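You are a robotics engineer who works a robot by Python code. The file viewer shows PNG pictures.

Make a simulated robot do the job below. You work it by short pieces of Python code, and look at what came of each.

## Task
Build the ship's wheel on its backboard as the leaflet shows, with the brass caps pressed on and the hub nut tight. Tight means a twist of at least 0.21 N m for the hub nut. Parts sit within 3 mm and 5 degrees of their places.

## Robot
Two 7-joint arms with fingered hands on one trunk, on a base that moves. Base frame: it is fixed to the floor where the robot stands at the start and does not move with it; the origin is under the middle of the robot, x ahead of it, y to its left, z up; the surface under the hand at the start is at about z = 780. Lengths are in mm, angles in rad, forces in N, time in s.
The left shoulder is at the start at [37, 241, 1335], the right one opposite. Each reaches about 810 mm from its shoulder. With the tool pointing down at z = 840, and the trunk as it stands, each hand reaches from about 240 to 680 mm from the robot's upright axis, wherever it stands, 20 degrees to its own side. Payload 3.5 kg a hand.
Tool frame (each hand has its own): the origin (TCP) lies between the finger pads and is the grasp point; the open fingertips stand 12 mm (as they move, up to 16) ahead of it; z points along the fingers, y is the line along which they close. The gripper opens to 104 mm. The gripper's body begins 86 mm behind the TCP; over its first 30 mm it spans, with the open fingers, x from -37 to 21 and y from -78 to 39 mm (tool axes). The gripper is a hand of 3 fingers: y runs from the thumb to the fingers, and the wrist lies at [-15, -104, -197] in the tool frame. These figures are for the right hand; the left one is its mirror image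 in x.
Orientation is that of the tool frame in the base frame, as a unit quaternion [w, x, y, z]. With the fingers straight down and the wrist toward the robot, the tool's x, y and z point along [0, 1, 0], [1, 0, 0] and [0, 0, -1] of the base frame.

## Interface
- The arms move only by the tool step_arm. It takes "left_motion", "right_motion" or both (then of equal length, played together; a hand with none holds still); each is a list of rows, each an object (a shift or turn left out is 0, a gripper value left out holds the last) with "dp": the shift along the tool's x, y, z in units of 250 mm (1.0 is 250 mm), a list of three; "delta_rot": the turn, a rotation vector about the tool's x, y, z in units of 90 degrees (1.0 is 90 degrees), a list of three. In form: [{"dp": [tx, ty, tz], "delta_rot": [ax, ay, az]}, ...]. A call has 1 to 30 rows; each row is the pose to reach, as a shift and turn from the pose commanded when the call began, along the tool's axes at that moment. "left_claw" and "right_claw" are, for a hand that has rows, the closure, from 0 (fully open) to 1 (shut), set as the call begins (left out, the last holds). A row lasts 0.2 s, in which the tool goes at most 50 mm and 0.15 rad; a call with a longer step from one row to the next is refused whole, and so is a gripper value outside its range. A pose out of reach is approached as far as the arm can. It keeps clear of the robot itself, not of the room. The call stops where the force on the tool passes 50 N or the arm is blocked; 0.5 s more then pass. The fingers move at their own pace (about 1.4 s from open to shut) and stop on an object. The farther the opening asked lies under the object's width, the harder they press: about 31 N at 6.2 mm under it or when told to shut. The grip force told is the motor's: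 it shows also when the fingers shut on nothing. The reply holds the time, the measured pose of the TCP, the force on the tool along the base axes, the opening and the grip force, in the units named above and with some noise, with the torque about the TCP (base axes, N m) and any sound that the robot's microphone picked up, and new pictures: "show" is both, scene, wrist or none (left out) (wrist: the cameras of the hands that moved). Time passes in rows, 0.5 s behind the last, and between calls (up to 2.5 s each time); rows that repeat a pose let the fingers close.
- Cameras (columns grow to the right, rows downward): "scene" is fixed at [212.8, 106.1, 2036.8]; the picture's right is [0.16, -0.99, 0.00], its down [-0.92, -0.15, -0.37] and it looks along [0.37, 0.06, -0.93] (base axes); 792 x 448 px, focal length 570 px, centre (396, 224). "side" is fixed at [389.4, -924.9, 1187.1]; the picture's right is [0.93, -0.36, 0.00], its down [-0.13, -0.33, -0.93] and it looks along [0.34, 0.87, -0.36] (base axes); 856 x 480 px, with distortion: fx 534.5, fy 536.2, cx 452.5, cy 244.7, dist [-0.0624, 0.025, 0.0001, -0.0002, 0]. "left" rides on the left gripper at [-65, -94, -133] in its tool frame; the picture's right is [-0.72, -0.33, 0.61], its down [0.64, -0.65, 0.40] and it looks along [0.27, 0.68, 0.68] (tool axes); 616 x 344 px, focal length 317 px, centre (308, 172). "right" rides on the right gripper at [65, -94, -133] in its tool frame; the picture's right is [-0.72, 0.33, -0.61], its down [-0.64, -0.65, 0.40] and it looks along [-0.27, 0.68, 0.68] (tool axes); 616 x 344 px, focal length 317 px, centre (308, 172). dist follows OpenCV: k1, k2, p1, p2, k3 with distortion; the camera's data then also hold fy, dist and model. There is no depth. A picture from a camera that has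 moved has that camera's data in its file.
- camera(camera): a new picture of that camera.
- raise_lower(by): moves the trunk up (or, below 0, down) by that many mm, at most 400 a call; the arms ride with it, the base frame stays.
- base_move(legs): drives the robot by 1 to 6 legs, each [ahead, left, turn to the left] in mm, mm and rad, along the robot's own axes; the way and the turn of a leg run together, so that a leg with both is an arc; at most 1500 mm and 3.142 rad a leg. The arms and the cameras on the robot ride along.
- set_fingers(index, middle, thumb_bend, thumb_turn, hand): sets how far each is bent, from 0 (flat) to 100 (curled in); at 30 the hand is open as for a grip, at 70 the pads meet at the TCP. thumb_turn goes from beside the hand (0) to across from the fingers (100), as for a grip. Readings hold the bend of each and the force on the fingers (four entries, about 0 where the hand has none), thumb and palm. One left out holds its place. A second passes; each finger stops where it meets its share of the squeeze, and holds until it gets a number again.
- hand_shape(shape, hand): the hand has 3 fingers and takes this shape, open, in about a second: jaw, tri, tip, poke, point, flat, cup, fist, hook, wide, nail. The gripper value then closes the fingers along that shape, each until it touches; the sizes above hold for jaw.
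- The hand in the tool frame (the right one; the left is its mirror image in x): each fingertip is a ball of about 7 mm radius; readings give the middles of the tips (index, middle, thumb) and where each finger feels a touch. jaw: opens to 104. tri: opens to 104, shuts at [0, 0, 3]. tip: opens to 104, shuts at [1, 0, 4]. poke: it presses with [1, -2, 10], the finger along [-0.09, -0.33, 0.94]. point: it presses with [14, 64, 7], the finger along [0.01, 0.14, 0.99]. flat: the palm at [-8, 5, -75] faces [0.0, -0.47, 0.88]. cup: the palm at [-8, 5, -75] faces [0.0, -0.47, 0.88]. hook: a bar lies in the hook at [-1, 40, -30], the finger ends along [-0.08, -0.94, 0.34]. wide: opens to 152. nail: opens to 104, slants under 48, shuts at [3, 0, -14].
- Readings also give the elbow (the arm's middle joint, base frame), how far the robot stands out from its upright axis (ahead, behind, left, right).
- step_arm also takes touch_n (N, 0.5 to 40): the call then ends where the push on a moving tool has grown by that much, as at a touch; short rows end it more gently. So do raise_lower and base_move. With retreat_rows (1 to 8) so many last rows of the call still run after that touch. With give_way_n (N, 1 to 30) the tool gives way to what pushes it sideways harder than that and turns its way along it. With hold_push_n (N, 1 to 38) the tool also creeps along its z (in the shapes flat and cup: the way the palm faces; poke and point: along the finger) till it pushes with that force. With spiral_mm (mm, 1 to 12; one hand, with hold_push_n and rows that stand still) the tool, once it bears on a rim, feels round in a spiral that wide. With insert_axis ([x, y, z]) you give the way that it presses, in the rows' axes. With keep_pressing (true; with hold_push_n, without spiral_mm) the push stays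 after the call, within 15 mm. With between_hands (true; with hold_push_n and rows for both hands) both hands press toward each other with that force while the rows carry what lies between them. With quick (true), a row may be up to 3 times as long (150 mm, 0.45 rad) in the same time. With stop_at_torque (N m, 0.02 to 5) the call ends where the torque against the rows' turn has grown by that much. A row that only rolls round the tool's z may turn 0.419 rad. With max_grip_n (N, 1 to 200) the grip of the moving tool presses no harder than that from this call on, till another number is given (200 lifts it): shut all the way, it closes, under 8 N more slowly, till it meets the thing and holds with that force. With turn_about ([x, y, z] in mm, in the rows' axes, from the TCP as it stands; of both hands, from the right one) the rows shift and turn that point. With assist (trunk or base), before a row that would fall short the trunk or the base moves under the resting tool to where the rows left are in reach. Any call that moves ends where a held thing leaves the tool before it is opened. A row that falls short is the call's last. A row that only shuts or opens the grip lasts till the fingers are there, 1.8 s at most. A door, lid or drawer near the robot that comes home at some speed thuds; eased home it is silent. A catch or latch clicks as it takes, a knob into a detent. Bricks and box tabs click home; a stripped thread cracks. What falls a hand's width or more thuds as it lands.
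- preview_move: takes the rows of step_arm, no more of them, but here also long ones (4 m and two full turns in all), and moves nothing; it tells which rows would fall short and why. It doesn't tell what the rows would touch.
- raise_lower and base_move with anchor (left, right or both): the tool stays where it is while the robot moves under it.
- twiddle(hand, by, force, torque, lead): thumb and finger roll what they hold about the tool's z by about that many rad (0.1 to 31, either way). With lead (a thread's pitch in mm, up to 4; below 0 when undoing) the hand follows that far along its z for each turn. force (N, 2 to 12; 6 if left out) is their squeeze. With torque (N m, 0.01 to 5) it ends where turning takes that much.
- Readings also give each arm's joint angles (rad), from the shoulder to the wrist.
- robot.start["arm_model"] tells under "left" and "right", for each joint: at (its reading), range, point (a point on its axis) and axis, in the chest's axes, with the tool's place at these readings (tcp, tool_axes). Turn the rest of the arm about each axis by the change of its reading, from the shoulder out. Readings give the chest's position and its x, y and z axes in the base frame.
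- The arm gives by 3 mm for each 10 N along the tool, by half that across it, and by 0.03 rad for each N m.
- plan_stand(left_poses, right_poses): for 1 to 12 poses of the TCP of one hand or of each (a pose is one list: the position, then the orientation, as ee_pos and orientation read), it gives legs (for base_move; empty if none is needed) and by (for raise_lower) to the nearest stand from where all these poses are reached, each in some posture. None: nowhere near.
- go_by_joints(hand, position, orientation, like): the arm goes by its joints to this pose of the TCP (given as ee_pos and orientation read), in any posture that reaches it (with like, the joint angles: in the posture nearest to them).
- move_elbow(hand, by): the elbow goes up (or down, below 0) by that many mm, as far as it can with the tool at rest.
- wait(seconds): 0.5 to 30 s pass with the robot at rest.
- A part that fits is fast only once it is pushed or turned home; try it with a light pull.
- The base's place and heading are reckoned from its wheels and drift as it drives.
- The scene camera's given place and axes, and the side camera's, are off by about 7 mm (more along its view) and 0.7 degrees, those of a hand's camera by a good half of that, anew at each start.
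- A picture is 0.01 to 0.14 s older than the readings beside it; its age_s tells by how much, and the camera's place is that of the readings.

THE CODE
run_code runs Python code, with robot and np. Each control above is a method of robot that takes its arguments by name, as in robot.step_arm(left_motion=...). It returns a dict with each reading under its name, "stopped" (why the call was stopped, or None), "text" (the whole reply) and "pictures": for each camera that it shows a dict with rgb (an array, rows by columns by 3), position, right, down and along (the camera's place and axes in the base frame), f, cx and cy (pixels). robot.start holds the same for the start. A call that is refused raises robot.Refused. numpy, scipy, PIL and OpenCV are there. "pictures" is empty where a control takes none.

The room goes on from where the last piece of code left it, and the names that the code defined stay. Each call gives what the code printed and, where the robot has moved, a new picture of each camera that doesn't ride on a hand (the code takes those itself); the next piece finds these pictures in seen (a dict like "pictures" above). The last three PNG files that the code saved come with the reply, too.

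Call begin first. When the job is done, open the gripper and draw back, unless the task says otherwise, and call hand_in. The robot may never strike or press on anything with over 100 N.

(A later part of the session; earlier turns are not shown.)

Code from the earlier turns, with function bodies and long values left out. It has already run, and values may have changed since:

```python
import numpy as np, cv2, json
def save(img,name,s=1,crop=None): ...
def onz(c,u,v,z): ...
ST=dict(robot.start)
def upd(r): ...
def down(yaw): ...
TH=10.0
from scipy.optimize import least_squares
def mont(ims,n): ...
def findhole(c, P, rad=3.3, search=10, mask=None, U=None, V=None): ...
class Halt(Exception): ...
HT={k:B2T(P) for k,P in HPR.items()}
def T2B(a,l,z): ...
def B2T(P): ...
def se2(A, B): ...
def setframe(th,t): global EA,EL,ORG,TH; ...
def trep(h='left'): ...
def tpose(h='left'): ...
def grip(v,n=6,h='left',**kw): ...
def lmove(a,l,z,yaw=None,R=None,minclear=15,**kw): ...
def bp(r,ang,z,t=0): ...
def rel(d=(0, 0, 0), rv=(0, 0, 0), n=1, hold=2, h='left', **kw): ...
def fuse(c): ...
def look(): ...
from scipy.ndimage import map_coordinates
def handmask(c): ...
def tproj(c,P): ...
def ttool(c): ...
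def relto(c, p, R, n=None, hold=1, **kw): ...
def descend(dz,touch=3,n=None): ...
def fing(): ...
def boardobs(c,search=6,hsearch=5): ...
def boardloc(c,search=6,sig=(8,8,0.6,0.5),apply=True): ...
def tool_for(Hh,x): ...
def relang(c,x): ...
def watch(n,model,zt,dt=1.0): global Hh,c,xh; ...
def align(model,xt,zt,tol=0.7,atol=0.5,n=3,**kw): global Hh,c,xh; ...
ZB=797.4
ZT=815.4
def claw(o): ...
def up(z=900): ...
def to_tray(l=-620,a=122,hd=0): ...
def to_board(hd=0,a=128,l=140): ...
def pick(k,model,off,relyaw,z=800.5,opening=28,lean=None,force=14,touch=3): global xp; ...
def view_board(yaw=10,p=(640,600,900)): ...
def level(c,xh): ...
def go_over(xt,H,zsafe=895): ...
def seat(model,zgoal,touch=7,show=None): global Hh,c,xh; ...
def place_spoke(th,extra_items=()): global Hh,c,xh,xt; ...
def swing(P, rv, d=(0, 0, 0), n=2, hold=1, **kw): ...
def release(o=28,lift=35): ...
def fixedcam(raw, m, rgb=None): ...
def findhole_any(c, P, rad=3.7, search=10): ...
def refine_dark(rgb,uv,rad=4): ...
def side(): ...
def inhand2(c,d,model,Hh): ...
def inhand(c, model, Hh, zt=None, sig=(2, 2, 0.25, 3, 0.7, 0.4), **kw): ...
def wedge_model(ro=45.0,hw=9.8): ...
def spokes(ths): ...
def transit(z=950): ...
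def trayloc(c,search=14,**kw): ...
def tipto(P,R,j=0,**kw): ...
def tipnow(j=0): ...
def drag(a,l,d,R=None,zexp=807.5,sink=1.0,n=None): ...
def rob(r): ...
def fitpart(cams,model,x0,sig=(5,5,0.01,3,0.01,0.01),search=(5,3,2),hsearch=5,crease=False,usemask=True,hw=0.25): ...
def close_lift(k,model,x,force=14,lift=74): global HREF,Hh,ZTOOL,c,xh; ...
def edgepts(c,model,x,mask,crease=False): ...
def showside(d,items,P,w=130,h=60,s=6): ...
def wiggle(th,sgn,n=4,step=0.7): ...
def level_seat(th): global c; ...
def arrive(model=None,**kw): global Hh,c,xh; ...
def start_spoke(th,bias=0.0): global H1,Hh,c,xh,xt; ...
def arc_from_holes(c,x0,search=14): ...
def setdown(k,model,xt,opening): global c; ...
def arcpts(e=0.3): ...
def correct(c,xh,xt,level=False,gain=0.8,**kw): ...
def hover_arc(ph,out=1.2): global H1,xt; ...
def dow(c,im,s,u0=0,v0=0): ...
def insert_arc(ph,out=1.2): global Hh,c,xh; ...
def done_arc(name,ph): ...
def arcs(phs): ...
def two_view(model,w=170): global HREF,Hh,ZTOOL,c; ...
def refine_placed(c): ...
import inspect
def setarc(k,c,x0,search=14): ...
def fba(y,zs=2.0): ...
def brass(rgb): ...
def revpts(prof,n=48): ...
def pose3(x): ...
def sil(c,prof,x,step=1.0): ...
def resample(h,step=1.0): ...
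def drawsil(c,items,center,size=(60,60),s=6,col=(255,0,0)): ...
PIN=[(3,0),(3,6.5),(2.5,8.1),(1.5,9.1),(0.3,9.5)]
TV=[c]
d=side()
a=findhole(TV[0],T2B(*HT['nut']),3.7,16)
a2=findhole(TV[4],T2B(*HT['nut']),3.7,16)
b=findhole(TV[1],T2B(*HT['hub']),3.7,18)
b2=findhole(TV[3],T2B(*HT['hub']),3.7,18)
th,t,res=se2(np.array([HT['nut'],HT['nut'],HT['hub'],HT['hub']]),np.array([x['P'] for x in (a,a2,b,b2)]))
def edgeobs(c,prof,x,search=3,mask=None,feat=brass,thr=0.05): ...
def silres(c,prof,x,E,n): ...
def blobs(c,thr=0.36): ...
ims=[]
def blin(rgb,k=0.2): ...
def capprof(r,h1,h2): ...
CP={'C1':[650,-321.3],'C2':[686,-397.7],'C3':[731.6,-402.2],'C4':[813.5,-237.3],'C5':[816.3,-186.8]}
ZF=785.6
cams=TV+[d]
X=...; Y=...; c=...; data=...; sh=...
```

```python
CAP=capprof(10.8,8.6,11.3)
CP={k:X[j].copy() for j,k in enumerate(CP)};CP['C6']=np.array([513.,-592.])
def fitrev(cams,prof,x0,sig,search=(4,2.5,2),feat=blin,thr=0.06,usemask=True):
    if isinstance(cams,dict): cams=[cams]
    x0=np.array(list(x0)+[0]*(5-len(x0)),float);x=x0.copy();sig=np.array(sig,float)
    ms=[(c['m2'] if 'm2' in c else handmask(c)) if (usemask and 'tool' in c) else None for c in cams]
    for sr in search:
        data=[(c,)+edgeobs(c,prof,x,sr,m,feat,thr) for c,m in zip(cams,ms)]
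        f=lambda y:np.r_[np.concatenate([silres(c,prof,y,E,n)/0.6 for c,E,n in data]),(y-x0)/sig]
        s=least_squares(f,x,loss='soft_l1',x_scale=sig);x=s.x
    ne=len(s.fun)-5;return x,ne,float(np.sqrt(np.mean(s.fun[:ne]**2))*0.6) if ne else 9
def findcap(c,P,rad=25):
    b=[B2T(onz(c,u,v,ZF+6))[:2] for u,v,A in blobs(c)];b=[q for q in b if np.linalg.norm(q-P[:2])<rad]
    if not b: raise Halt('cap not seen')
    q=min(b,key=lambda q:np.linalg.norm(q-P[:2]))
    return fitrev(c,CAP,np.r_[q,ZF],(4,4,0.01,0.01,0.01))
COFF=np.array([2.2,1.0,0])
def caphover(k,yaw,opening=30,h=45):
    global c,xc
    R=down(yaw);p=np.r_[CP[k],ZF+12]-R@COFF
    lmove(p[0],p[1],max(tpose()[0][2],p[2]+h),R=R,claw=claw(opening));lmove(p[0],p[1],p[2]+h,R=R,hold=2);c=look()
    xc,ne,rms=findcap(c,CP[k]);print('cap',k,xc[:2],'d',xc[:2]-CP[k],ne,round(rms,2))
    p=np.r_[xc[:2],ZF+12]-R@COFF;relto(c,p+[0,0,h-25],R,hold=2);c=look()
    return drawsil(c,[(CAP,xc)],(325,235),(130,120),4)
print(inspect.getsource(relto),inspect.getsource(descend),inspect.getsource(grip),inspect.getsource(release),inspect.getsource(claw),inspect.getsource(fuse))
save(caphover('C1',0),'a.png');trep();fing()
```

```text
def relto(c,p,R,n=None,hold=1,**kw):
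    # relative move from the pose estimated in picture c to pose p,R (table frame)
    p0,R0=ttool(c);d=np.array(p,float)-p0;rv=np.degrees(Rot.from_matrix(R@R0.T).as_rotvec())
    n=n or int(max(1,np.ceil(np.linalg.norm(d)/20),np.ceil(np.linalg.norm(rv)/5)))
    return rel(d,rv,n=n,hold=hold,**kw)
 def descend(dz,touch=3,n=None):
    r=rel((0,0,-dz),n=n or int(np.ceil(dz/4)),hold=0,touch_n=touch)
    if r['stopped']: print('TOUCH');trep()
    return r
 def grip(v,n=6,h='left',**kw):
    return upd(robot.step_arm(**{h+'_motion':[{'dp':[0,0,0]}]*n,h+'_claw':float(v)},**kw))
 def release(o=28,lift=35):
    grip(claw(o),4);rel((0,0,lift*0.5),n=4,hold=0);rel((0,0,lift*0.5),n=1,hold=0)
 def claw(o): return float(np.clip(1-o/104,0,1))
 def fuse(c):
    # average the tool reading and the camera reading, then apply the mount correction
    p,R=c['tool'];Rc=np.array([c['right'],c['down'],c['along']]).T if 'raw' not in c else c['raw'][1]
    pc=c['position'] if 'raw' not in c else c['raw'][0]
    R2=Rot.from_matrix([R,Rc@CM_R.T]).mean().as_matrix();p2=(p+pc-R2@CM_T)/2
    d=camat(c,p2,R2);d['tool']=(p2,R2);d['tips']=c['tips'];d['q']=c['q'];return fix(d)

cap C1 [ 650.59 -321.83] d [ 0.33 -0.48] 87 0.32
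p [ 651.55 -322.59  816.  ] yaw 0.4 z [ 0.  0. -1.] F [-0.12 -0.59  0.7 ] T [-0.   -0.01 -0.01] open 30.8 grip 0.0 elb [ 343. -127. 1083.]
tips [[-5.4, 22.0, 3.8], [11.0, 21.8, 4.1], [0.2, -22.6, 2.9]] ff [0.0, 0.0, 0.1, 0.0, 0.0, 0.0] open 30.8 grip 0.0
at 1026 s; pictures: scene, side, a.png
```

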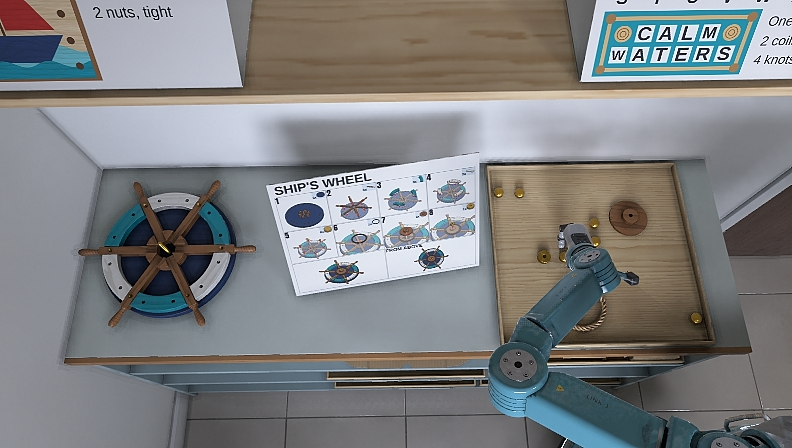

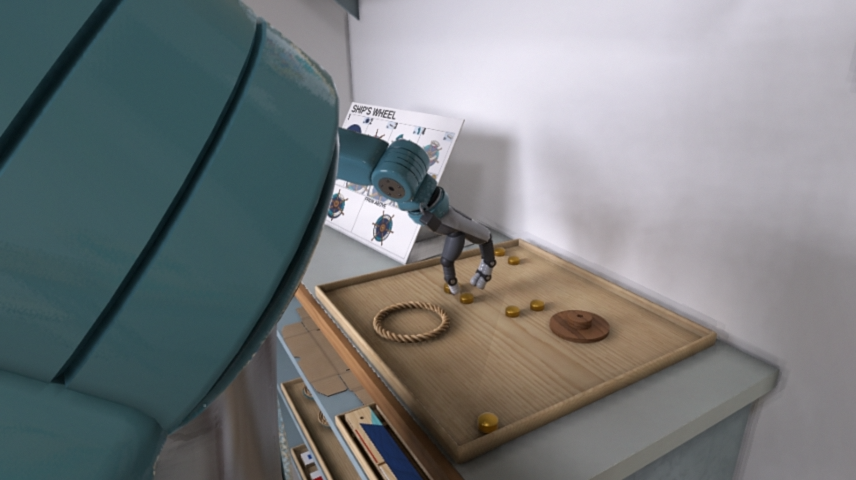

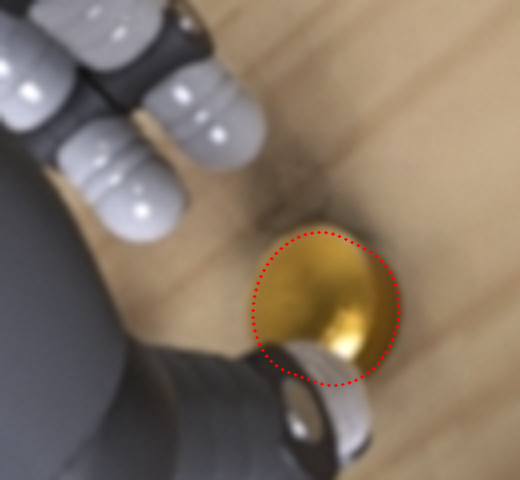

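```python
def capin(c,x): 
    p,R=ttool(c);return R.T@(np.array(x[:3])-p)
def capgrab(force=8):
    global c,xc,HC
    for it in range(2):
        xc,ne,rms=fitrev(c,CAP,xc,(4,4,0.01,0.01,0.01));h=capin(c,xc);print('in tool',h,ne,round(rms,2))
        p,R=ttool(c);e=R@((h-COFF)*[1,1,0])
        if np.linalg.norm(e)<0.9 or it==1: break
        rel(e*[1,1,0],hold=2);c=look()
    dz=p[2]-(ZF+15);rel((0,0,-dz),n=4,hold=0,touch_n=2.5)
    r=rel((0,0,-6),n=8,hold=0,touch_n=1.8);print('touch',bool(r['stopped']));trep();fing()
    rel((0,0,0.8),hold=1);c0=look();x0,ne,rms=fitrev(c0,CAP,xc,(4,4,0.01,0.01,0.01));print('before',capin(c0,x0),ne,round(rms,2))
    grip(1.0,8,max_grip_n=force);fing();trep();c1=look();x1,ne,rms=fitrev(c1,CAP,x0,(4,4,0.01,0.01,0.01));HC=capin(c1,x1);print('held',HC,ne,round(rms,2))
    rel((0,0,16),n=4,hold=0);rel((0,0,50),n=2,hold=2);c=look();p,R=ttool(c);x2,ne,rms=fitrev(c,CAP,p+R@HC,(4,4,0.01,0.01,0.01));HC=capin(c,x2);print('lifted',HC,ne,round(rms,2));fing()
    return np.hstack([drawsil(k,[(CAP,x)],(320,232),(100,110),5) for k,x in ((c0,x0),(c1,x1),(c,x2))])
save(capgrab(),'a.png')
```

```text
in tool [ 1.6  -0.47 31.33] 86 0.42
in tool [ 1.78  0.84 31.18] 86 0.33
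touch True
p [ 648.56 -323.2   798.2 ] yaw 0.3 z [ 0.  0. -1.] F [-0.58  0.63  1.4 ] T [0. 0. 0.] open 31.0 grip 0.0 elb [ 348. -131. 1076.]
tips [[-5.4, 22.0, 3.8], [11.0, 21.8, 4.1], [0.2, -22.6, 2.9]] ff [0.0, 0.0, 0.0, 0.0, 0.4, 0.0] open 31.0 grip 0.0
before [ 1.82  1.59 14.16] 94 0.43
tips [[-7.1, 15.6, 3.2], [11.3, 14.5, 3.8], [0.3, -16.0, 3.2]] ff [3.9, 3.2, 0.0, 0.1, 6.4, 0.0] open 15.9 grip 8.0
p [ 648.6 -323.   799.5] yaw 0.3 z [ 0.  0. -1.] F [-0.   -0.51  1.3 ] T [-0.01 -0.03  0.02] open 15.9 grip 8.0 elb [ 347. -127. 1077.]
held [ 1.23 -0.12 14.27] 42 0.47
lifted [ 1.23 -0.12 14.27] 0 9
tips [[-5.8, 4.0, 4.7], [11.6, 1.7, 2.6], [0.3, -5.0, 2.1]] ff [0.0, 0.1, 0.1, 0.0, 0.1, 0.1] open 0.0 grip 8.2
at 1035 s; pictures: scene, side, a.png
```

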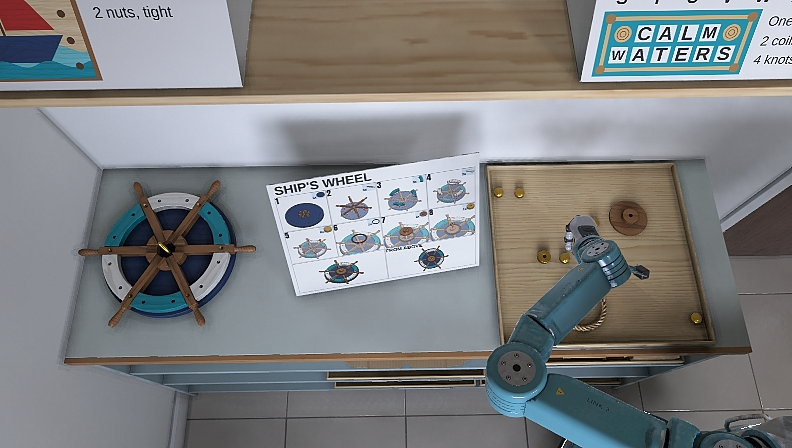

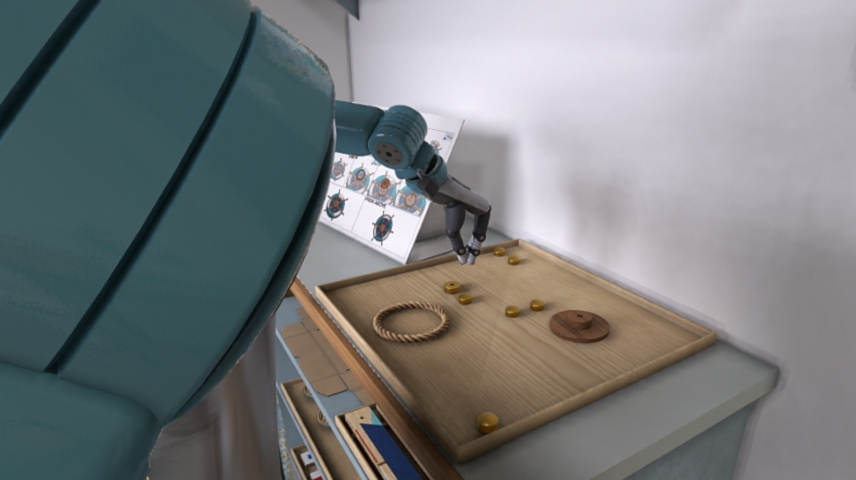

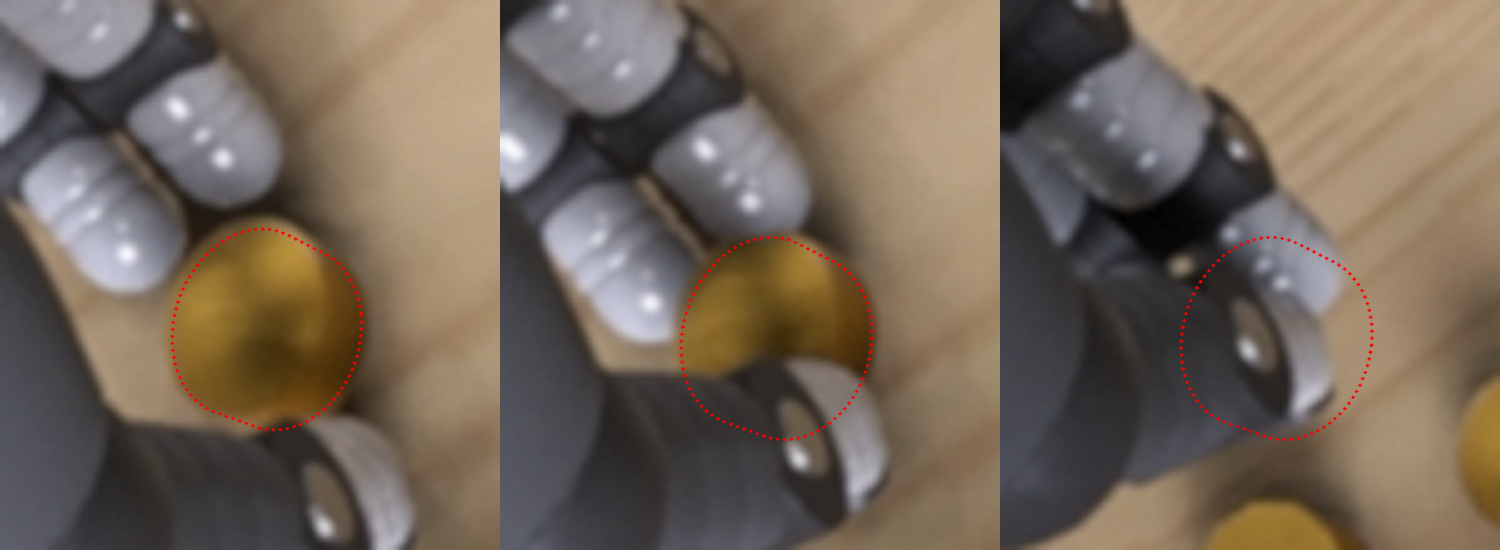

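```python
lmove(620,-460,880,-10)
upd(robot.hand_shape(shape='nail',hand='left'));fing()
ims=[];ims2=[]
for o in (48,32,20):
    grip(claw(o),6);fing();c=look();d=side();p,R=tpose()
    ims.append(drawsil(c,[],(310,215),(150,150),3));ims2.append(drawsil(d,[],tproj(d,p+[0,0,10])[0],(90,90),5))
save(np.vstack([np.hstack(ims),np.hstack(ims2)]),'a.png')
```

```text
tips [[-1.2, 55.8, 2.5], [8.8, -5.7, -43.7], [-0.3, -53.7, 2.9]] ff [0.1, 0.0, 0.0, 0.0, 0.0, 0.0] open 93.9 grip 0.1
tips [[-0.8, 30.4, -13.9], [9.1, -3.9, -46.3], [-0.5, -32.0, -14.1]] ff [0.0, 0.1, 0.0, 0.0, 0.0, 0.0] open 48.3 grip 0.1
tips [[-2.3, 22.7, -14.1], [9.1, -3.9, -46.3], [-2.2, -24.4, -15.5]] ff [0.0, 0.1, 0.1, 0.0, 0.0, 0.0] open 32.4 grip 0.0
tips [[-3.5, 18.4, -14.9], [9.1, -3.9, -46.3], [-1.5, -16.9, -14.7]] ff [0.0, 0.0, 0.0, 0.0, 0.0, 0.1] open 20.5 grip 0.1
at 1044 s; pictures: scene, side, a.png
```

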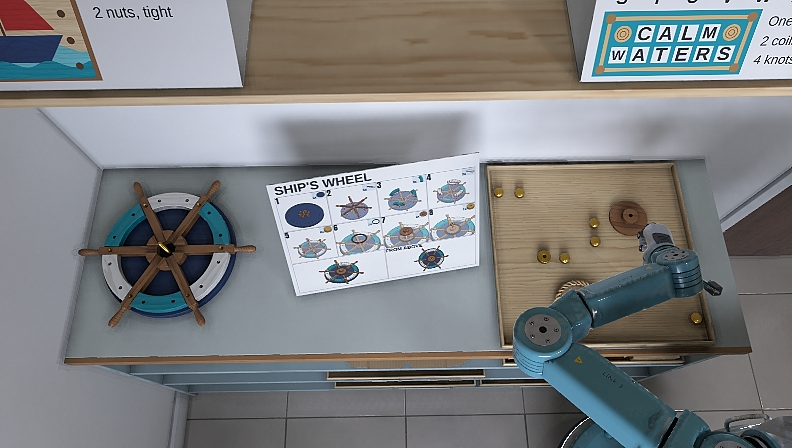

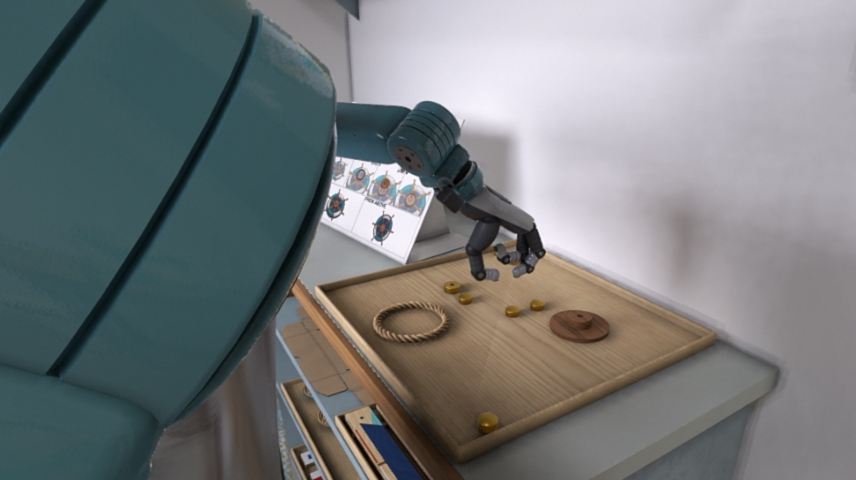

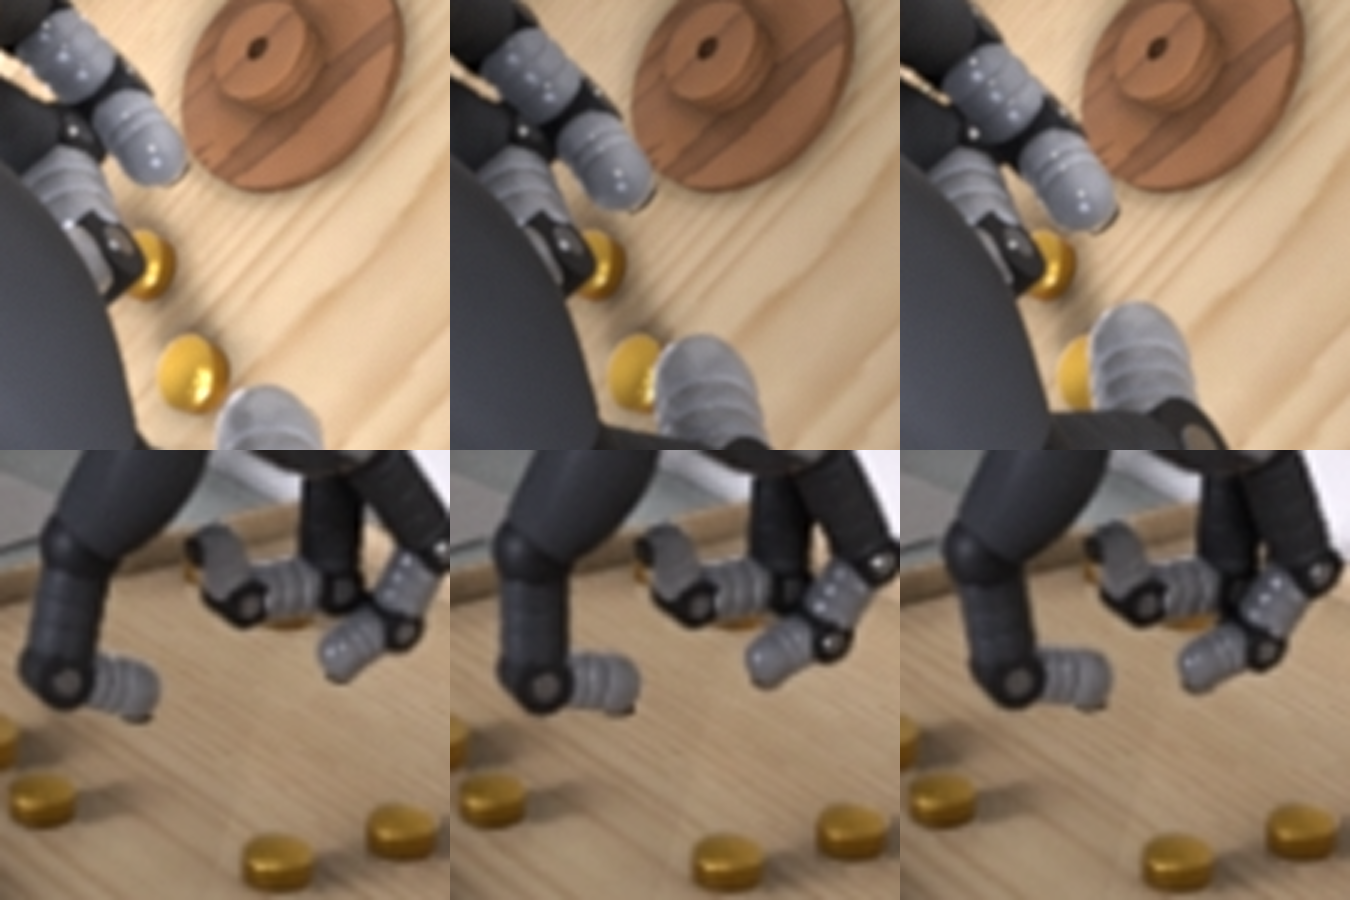

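```python
upd(robot.hand_shape(shape='jaw',hand='left'))
COFF=np.array([2.0,0.5,0])
def capgrab(force=7,push=3):
    global c,xc,HC
    for it in range(2):
        xc,ne,rms=fitrev(c,CAP,xc,(4,4,0.01,0.01,0.01));h=capin(c,xc);print('in tool',h,ne,round(rms,2))
        p,R=ttool(c);e=R@((h-COFF)*[1,1,0])
        if np.linalg.norm(e)<0.9 or it==1: break
        rel(e*[1,1,0],hold=2);c=look()
    dz=p[2]-(ZF+14.5);r=rel((0,0,-dz),n=4,hold=0,touch_n=3)
    if r['stopped']: trep();fing();raise Halt('early touch')
    r=rel((0,0,0),n=1,hold=5,hold_push_n=push);trep();fing()
    c0=look();x0,ne,rms=fitrev(c0,CAP,xc,(4,4,0.01,0.01,0.01));print('before',capin(c0,x0),ne,round(rms,2))
    grip(1.0,8,max_grip_n=force,hold_push_n=push);fing();trep();c1=look();x1,ne,rms=fitrev(c1,CAP,x0,(4,4,0.01,0.01,0.01));HC=capin(c1,x1);print('held',HC,ne,round(rms,2))
    r=rel((0,0,6),n=3,hold=2);fing();c=look();p,R=ttool(c);x2,ne,rms=fitrev(c,CAP,p+R@HC,(4,4,0.01,0.01,0.01));HC=capin(c,x2);print('lifted',HC,ne,round(rms,2),r['stopped'])
    return np.hstack([drawsil(k,[(CAP,x)],(320,232),(100,110),5) for k,x in ((c0,x0),(c1,x1),(c,x2))])
caphover('C1',0,opening=28);save(capgrab(),'a.png')
d=side();save(drawsil(d,[],tproj(d,tpose()[0])[0],(70,60),10),'b.png')
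```

```text
cap C1 [ 646.71 -322.34] d [-3.55 -0.99] 94 0.37
in tool [ 2.6   1.87 32.16] 83 0.42
in tool [ 1.35 -0.68 31.7 ] 83 0.4
p [ 646.81 -324.27  797.3 ] yaw -0.2 z [-0.  0. -1.] F [0.26 0.25 2.3 ] T [-0.03  0.01 -0.01] open 28.1 grip 0.1 elb [ 345. -129. 1080.]
tips [[-6.6, 20.8, 4.3], [11.4, 21.0, 4.0], [0.0, -21.7, 2.6]] ff [0.3, 0.0, 0.0, 0.1, 2.1, 0.0] open 28.1 grip 0.1
before [ 1.46 -0.5  12.34] 78 0.39
tips [[-5.8, 13.7, 4.2], [11.0, 14.8, 3.5], [-0.7, -17.0, 3.0]] ff [4.5, 3.9, 0.0, 0.0, 8.0, 0.1] open 15.9 grip 6.7
p [ 646.83 -324.68  797.3 ] yaw -0.2 z [ 0.  0. -1.] F [-0.31 -0.04  2.2 ] T [ 0.02  0.04 -0.04] open 15.9 grip 6.7 elb [ 345. -129. 1080.]
held [ 2.31 -0.95 12.37] 32 0.44
tips [[-5.8, 13.7, 4.2], [11.0, 14.8, 3.5], [-0.5, -18.0, 2.8]] ff [2.8, 2.7, 0.0, 0.0, 4.7, 0.1] open 15.3 grip 4.3
lifted [ 2.01 -1.43 12.37] 37 0.39 None
at 1054 s; pictures: scene, side, a.png, b.png
```

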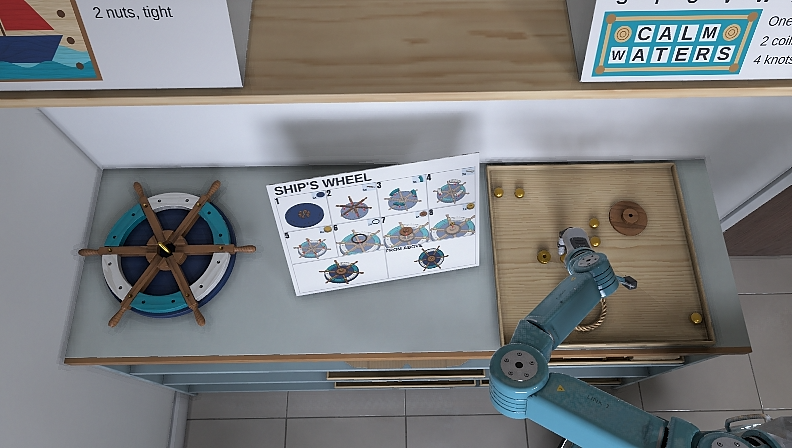

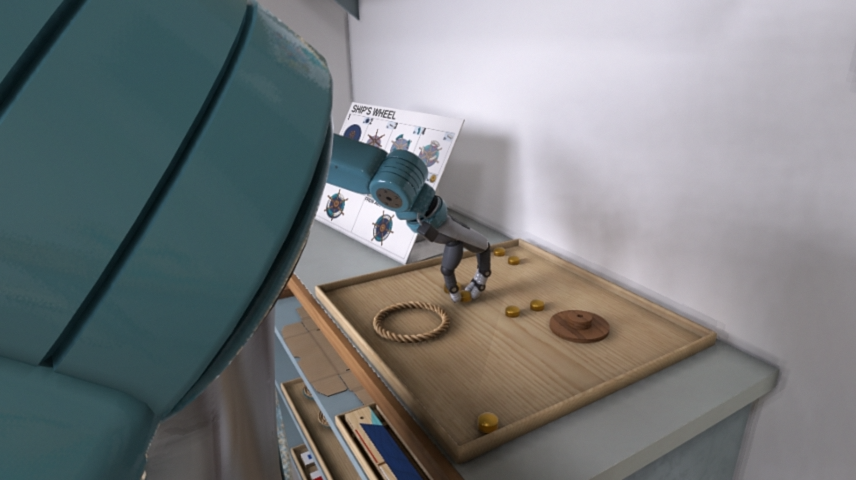

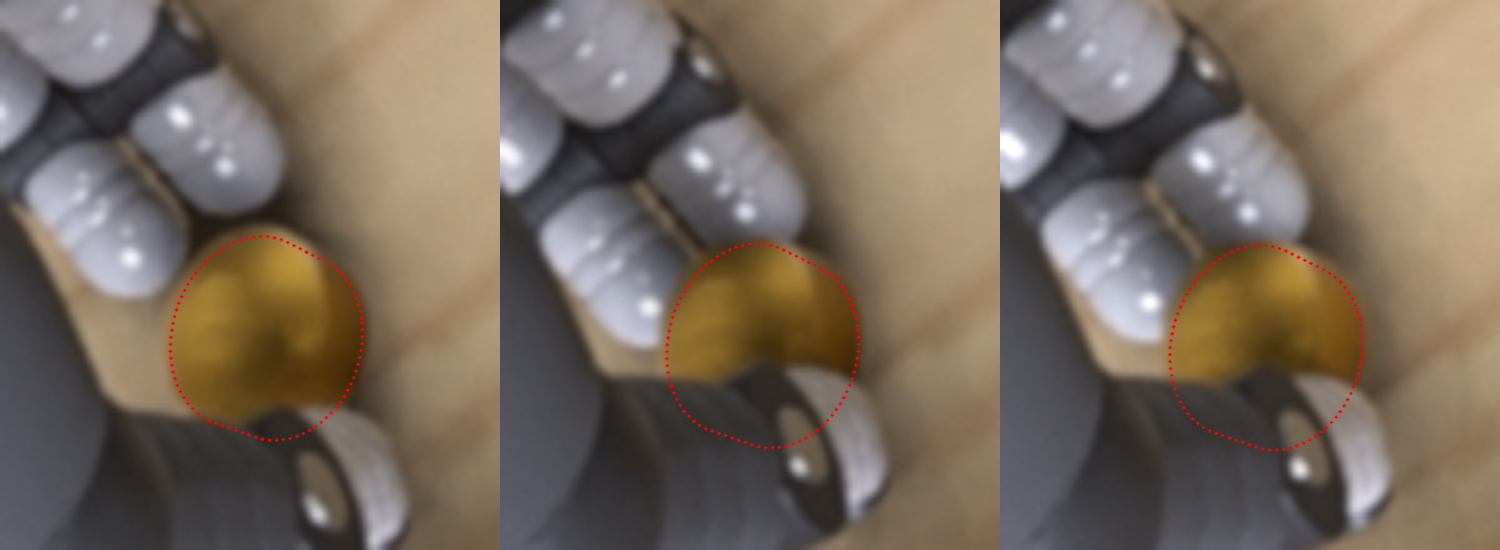

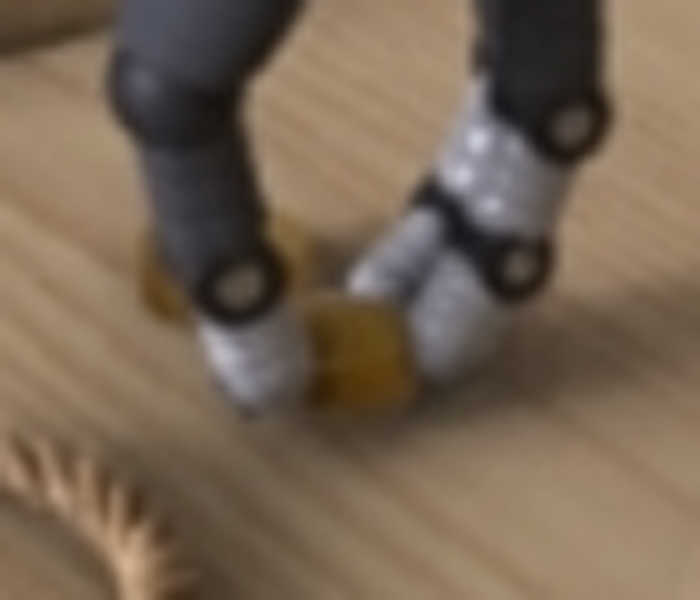

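```python
r=rel((0,0,12),n=3,hold=2);fing();upd(robot.wait(seconds=3));fing();c=look();d=side()
p,R=ttool(c);x2,ne,rms=fitrev(c,CAP,p+R@HC,(4,4,0.01,0.01,0.01));print(capin(c,x2),ne,rms)
save(np.hstack([drawsil(c,[(CAP,x2)],(320,232),(100,100),6),drawsil(d,[(CAP,x2)],tproj(d,p)[0],(60,60),10)]),'a.png');print(ST['text'])
```

```text
tips [[-5.8, 13.7, 4.2], [11.0, 14.8, 3.5], [0.5, -16.8, 3.0]] ff [3.9, 2.8, 0.0, 0.1, 6.1, 0.1] open 14.4 grip 6.7
tips [[-5.8, 13.7, 4.2], [11.0, 14.8, 3.5], [0.5, -16.8, 3.0]] ff [4.0, 3.1, 0.1, 0.1, 6.1, 0.0] open 14.9 grip 6.9
[ 2.   -0.72 12.37] 36 0.2789944850711441
time_s: 1058.6
left_ee_pos: [660.2, -209.9, 815.1]
left_orientation: [-0.002, 0.633, 0.774, 0.001]
left_wrist_force: [-1.1, 0.3, 0.0]
left_mean force: [0.05, -0.05, -0.29]
left_torque: [-0.01, 0.03, -0.01]
left_opening: 14.9
left_gripper_force: 6.9
left_shape: jaw
left_bend: [65.0, 65.0, 64.0, 100.0]
left_finger forces: [4.0, 3.1, 0.1, 0.1, 6.1, 0.0]
left_fingertips: [[-5.8, 13.7, 4.2], [11.0, 14.8, 3.5], [0.5, -16.8, 3.0]]
left_touch: [[-2.8, 9.9, 2.9], [8.5, 9.3, 4.1], [1.6, -10.6, 2.4]]
left_joint angles: [1.138, 1.07, -1.382, 1.897, 0.621, -0.97, 1.08]
left_elbow: [325.3, -79.6, 1083.9]
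right_ee_pos: [357.6, -884.9, 462.5]
right_orientation: [-0.03, 0.594, 0.792, -0.138]
right_wrist_force: [0.2, -0.7, -1.1]
right_mean force: [-0.01, 0.07, 0.04]
right_torque: [0.01, -0.02, 0.05]
right_opening: 31.0
right_gripper_force: 0.1
right_shape: jaw
right_bend: [58.0, 58.0, 58.0, 100.0]
right_finger forces: [0.0, 0.0, 0.1, 0.1, 0.0, 0.0]
right_fingertips: [[6.1, 21.9, 4.4], [-10.5, 21.6, 4.0], [0.1, -24.8, 2.7]]
right_joint angles: [-0.545, 0.152, -0.002, 1.292, -0.007, -0.201, 0.005]
right_elbow: [169.2, -901.3, 926.0]
trunk travel left (down, up): [-269.0, 485.0]
robot x, y, heading: [204.6, -602.0, 0.202]
stands out: [577.0, 240.0, 560.0, 346.0]
chest position: [260.8, -591.8, 1175.7]
chest axes: [[0.9683, 0.198, -0.1523], [-0.2003, 0.9797, 0.0], [0.1492, 0.0305, 0.9883]]
at 1059 s; pictures: scene, side, a.png
```

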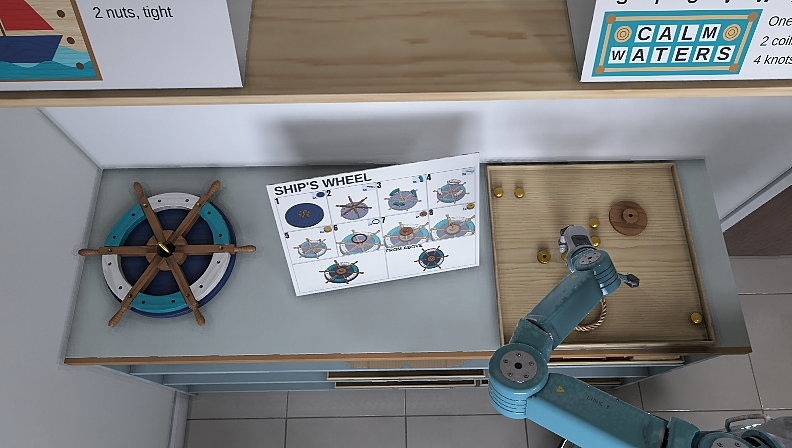

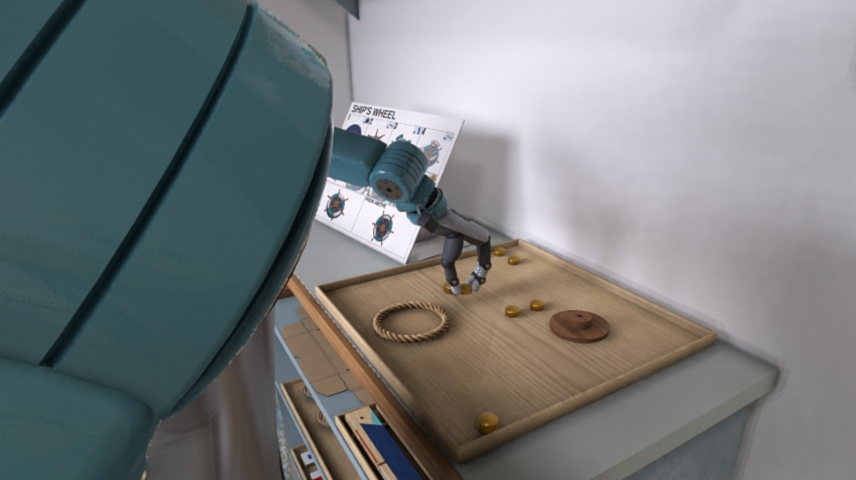

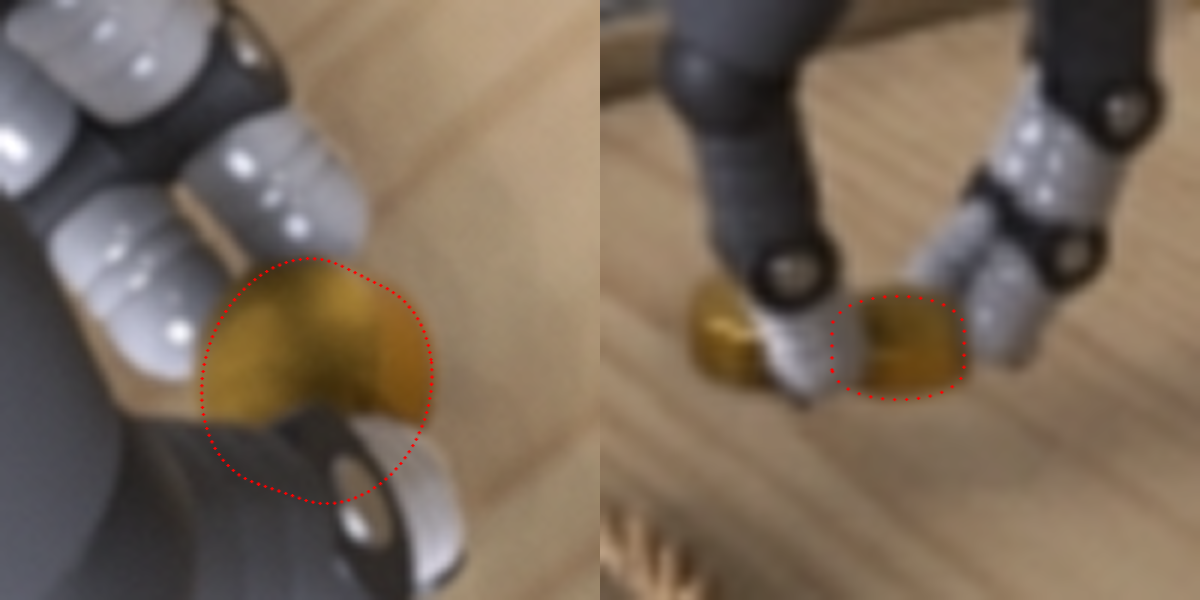

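```python
def touchc():
    T=np.array(ST['left_touch'],float)
    return T
lmove(630,-380,830,0);lmove(600,-520,825,-40);fing();ims=[]
for yaw in (-40,-80,-10):
    lmove(600,-520,825,yaw,hold=2);fing();print(ST['left_touch']);c=look();d=side();p,R=ttool(c);x2,ne,rms=fitrev(c,CAP,p+R@HC,(4,4,0.01,0.01,0.01));print(capin(c,x2),ne,rms)
    ims.append(np.vstack([drawsil(c,[],(320,232),(80,80),6),drawsil(d,[],tproj(d,p)[0],(60,60),8)]))
save(np.hstack(ims),'a.png')
```

```text
tips [[-5.8, 13.7, 4.2], [11.0, 14.8, 3.5], [0.5, -16.8, 3.0]] ff [2.8, 2.3, 0.0, 0.0, 4.7, 0.0] open 14.6 grip 4.6
tips [[-5.8, 13.7, 4.2], [11.0, 14.8, 3.5], [0.5, -16.8, 3.0]] ff [2.8, 2.5, 0.0, 0.0, 4.8, 0.0] open 14.7 grip 4.6
[[-2.8, 9.9, 3.2], [7.6, 9.8, 3.8], [0.5, -11.5, 4.0]]
[ 1.56 -0.7  12.37] 38 0.17298864783331241
tips [[-6.4, 12.3, 3.5], [11.0, 14.8, 3.5], [0.5, -16.8, 3.0]] ff [4.0, 3.7, 0.0, 0.0, 6.8, 0.0] open 15.0 grip 6.8
[[-4.2, 10.2, 3.0], [7.2, 10.1, 4.0], [0.8, -11.1, 2.7]]
[ 1.78 -1.02 12.37] 36 0.2734483851232065
tips [[-5.5, 13.6, 3.6], [11.0, 14.8, 3.5], [-0.9, -16.8, 2.6]] ff [4.3, 3.1, 0.0, 0.0, 5.9, 0.1] open 15.5 grip 7.0
[[-3.8, 9.7, 3.0], [7.4, 10.3, 4.7], [0.6, -12.1, 4.6]]
[ 1.18 -0.99 12.38] 35 0.35746012398483085
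at 1066 s; pictures: scene, side, a.png
```

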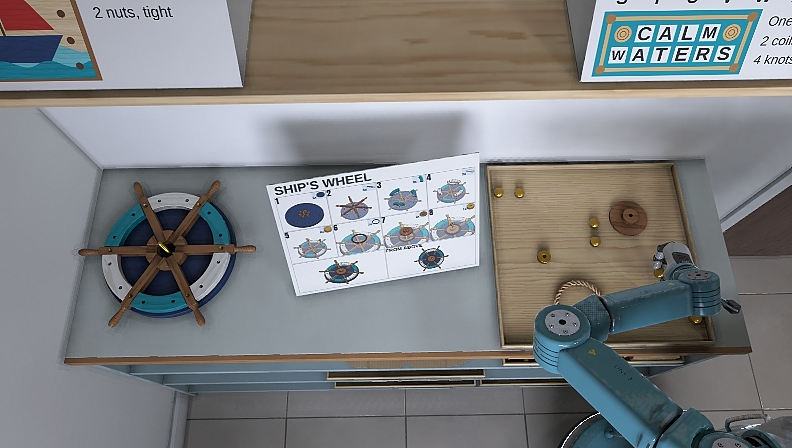

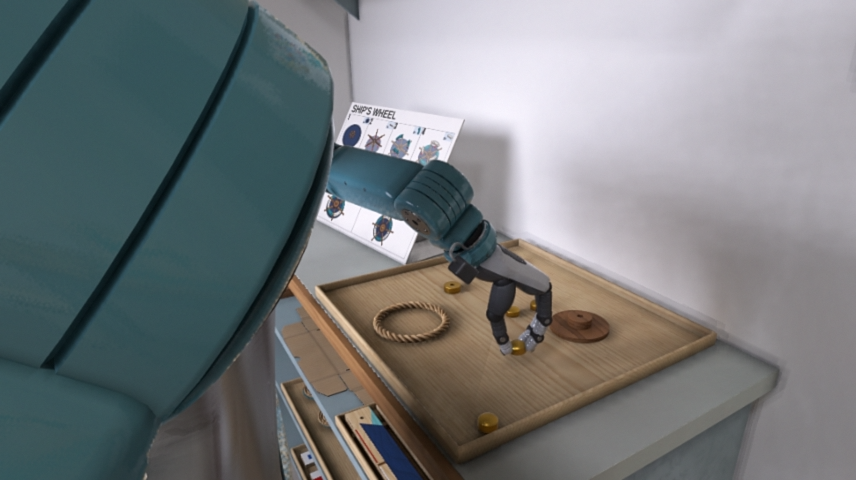

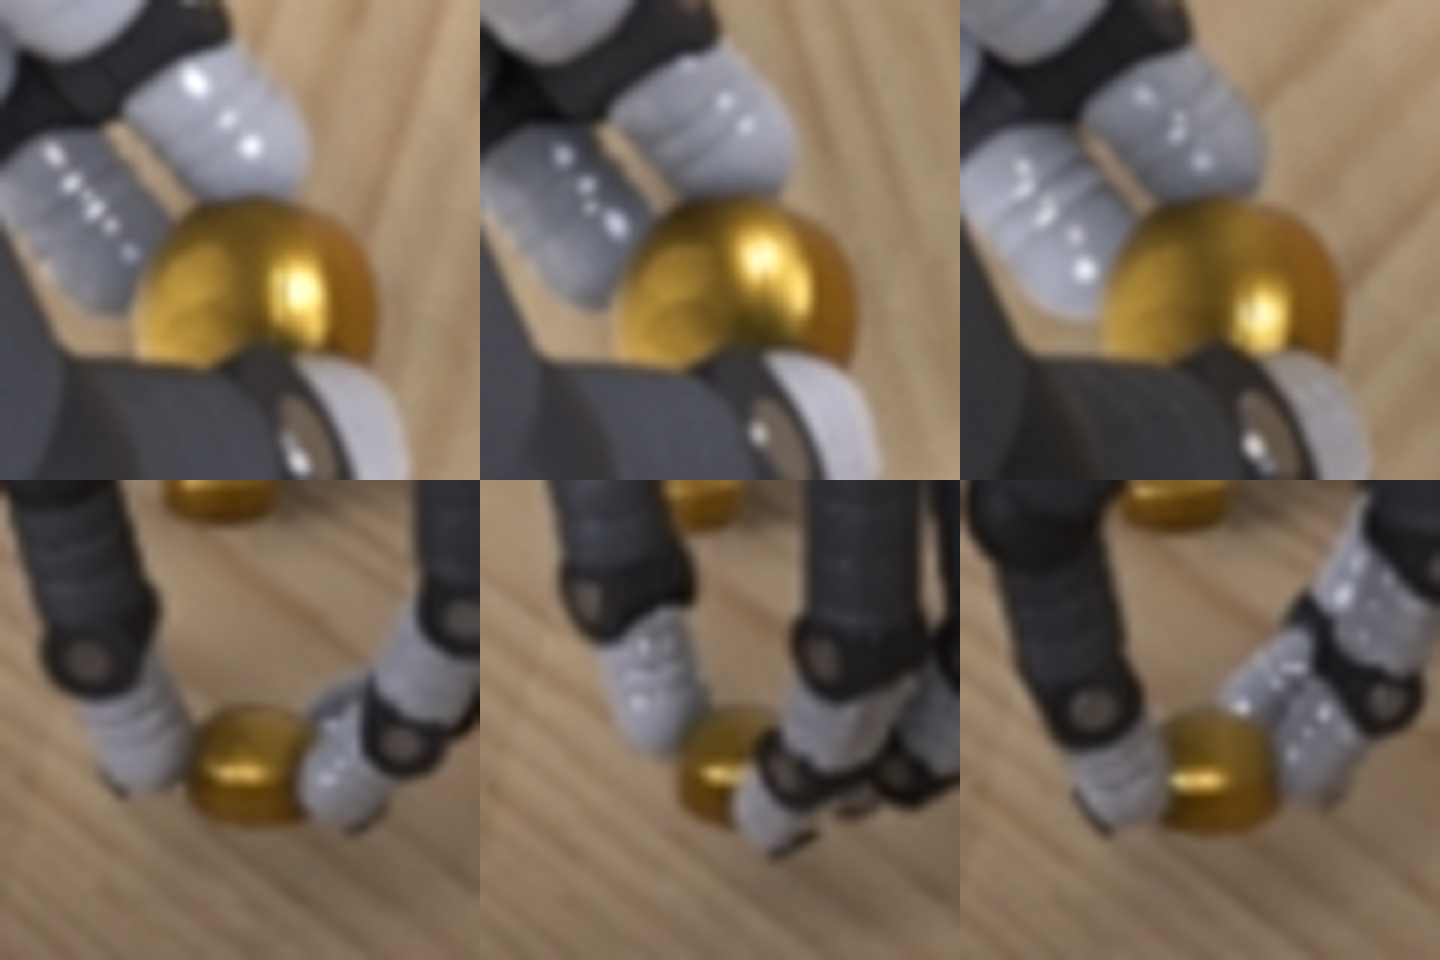

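```python
def capnow(c):
    global HC
    p,R=ttool(c);x,ne,rms=fitrev(c,CAP,p+R@HC,(2,2,0.01,0.01,0.01))
    if ne<15: raise Halt('cap not seen in hand')
    HC=capin(c,x);return x,ne,rms
def capalign(th,zb=828,tol=0.45,n=4):
    global c,xc
    P=bp(125,th,zb)
    for k in range(n+1):
        c=look();boardloc(c,4);xc,ne,rms=capnow(c);e=P-xc[:3];print('err',e,'HC',HC,ne,round(rms,2))
        if np.linalg.norm(e[:2])<tol or k==n: break
        rel(e*[0.9,0.9,1.0 if abs(e[2])>1.2 else 0],hold=2)
    return e
def capover(th,yaw):
    R=down(yaw);p=bp(125,th,829)-R@HC
    lmove(p[0],p[1],885,R=R);lmove(p[0],p[1],860,R=R,hold=2);c=look();boardloc(c,4);im=drawsil(c,[(PIN,bp(125,th,ZT))],(345,232),(120,110),4)
    relto(c,p,R,hold=2);return im
up(930);to_board();fing();arrive();fing()
im=capover(-150,0);capalign(-150)
d=side();save(np.hstack([im,drawsil(c,[(CAP,xc),(PIN,bp(125,-150,ZT))],(345,232),(120,110),4),drawsil(d,[],tproj(d,xc[:3])[0],(40,40),11)]),'a.png')
```

```text
base [125.27 131.62   0.26] None 
tips [[-6.4, 12.8, 4.1], [10.9, 12.5, 4.5], [-1.6, -15.4, 2.4]] ff [3.5, 3.2, 0.1, 0.0, 5.3, 0.0] open 13.9 grip 6.9
boardloc ['T10', 'T11', 'W30', 'W31', 'W20', 'W21'] y [ 0.04  2.06 -0.32  0.21] res [0.2 0.2 0.1 0.1 0.1 0. ]
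tips [[-6.2, 8.2, 3.5], [11.5, 10.4, 3.2], [0.8, -9.1, 0.8]] ff [0.0, 0.0, 0.1, 0.0, 0.1, 0.0] open 12.1 grip 7.2
STOPPED left stopped in row 1 (left hand): the held thing left the tool; the commanded pose is now the measured one
Traceback (most recent call last):
  File "code127", line 16, in capover
    lmove(p[0],p[1],885,R=R);lmove(p[0],p[1],860,R=R,hold=2);c=look();boardloc(c,4);im=drawsil(c,[(PIN,bp(125,th,ZT))],(345,232),(120,110),4)
    ~~~~~^^^^^^^^^^^^^^^^^^^
  File "code28", line 13, in lmove
    return tmove(a,l,z,R=R,**kw)
  File "code27", line 29, in tmove
    return move(h,T2B(a,l,z),RR,**kw)
  File "code23", line 9, in move
    if r['stopped'] or np.linalg.norm(p1-p)>6 or np.degrees(Rot.from_matrix(R1.T@R).magnitude())>3: raise Halt('move failed')
                                                                                                    ^^^^^^^^^^^^^^^^^^^^^^^^^
Halt: move failed
at 1076 s; pictures: scene, side
```

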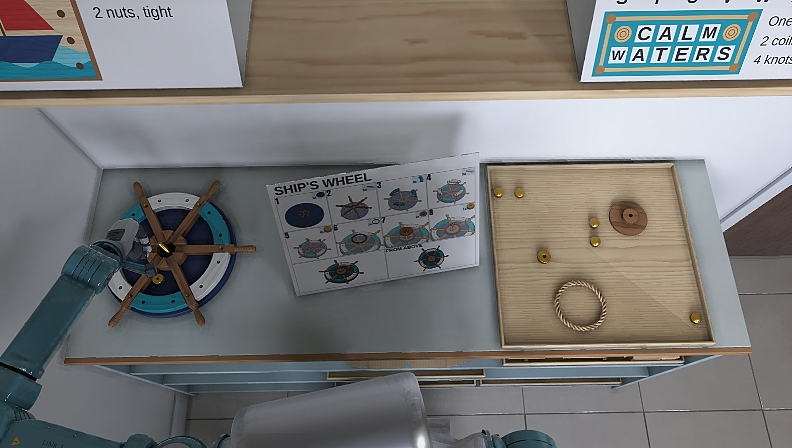

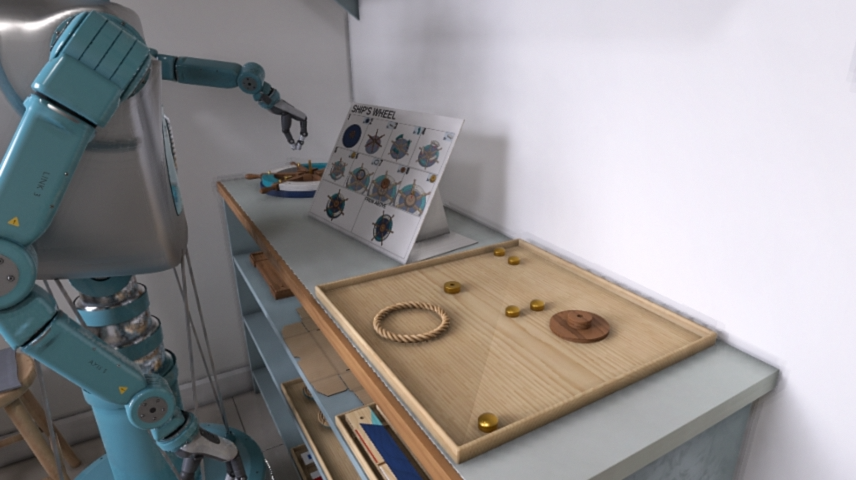

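```python
print([l for l in ST['text'].split('\n') if 'sound' in l or 'stop' in l])
lmove(590,660,900,10,claw=claw(40),hold=2);c=look();boardloc(c,4)
b=blobs(c);print([(np.round(B2T(onz(c,u,v,ZB+6))[:2],1).tolist(),A) for u,v,A in b])
save(c['rgb'],'a.png',2)
```

```text
['stopped in row 1 (left hand): the held thing left the tool; the commanded pose is now the measured one']
boardloc ['T10', 'T11', 'T30', 'T31', 'T21', 'W10', 'W11', 'W20', 'W21'] y [-0.01 -0.26  0.34 -0.13] res [0.1 0.2 0.3 0.  0.3 0.5 0.4 0.1 0.1]
[([570.0, 655.2], 50.5), ([609.1, 600.0], 831.5), ([694.6, 589.0], 535.5), ([684.8, 456.1], 70.0)]
at 1078 s; pictures: scene, side, a.png
```

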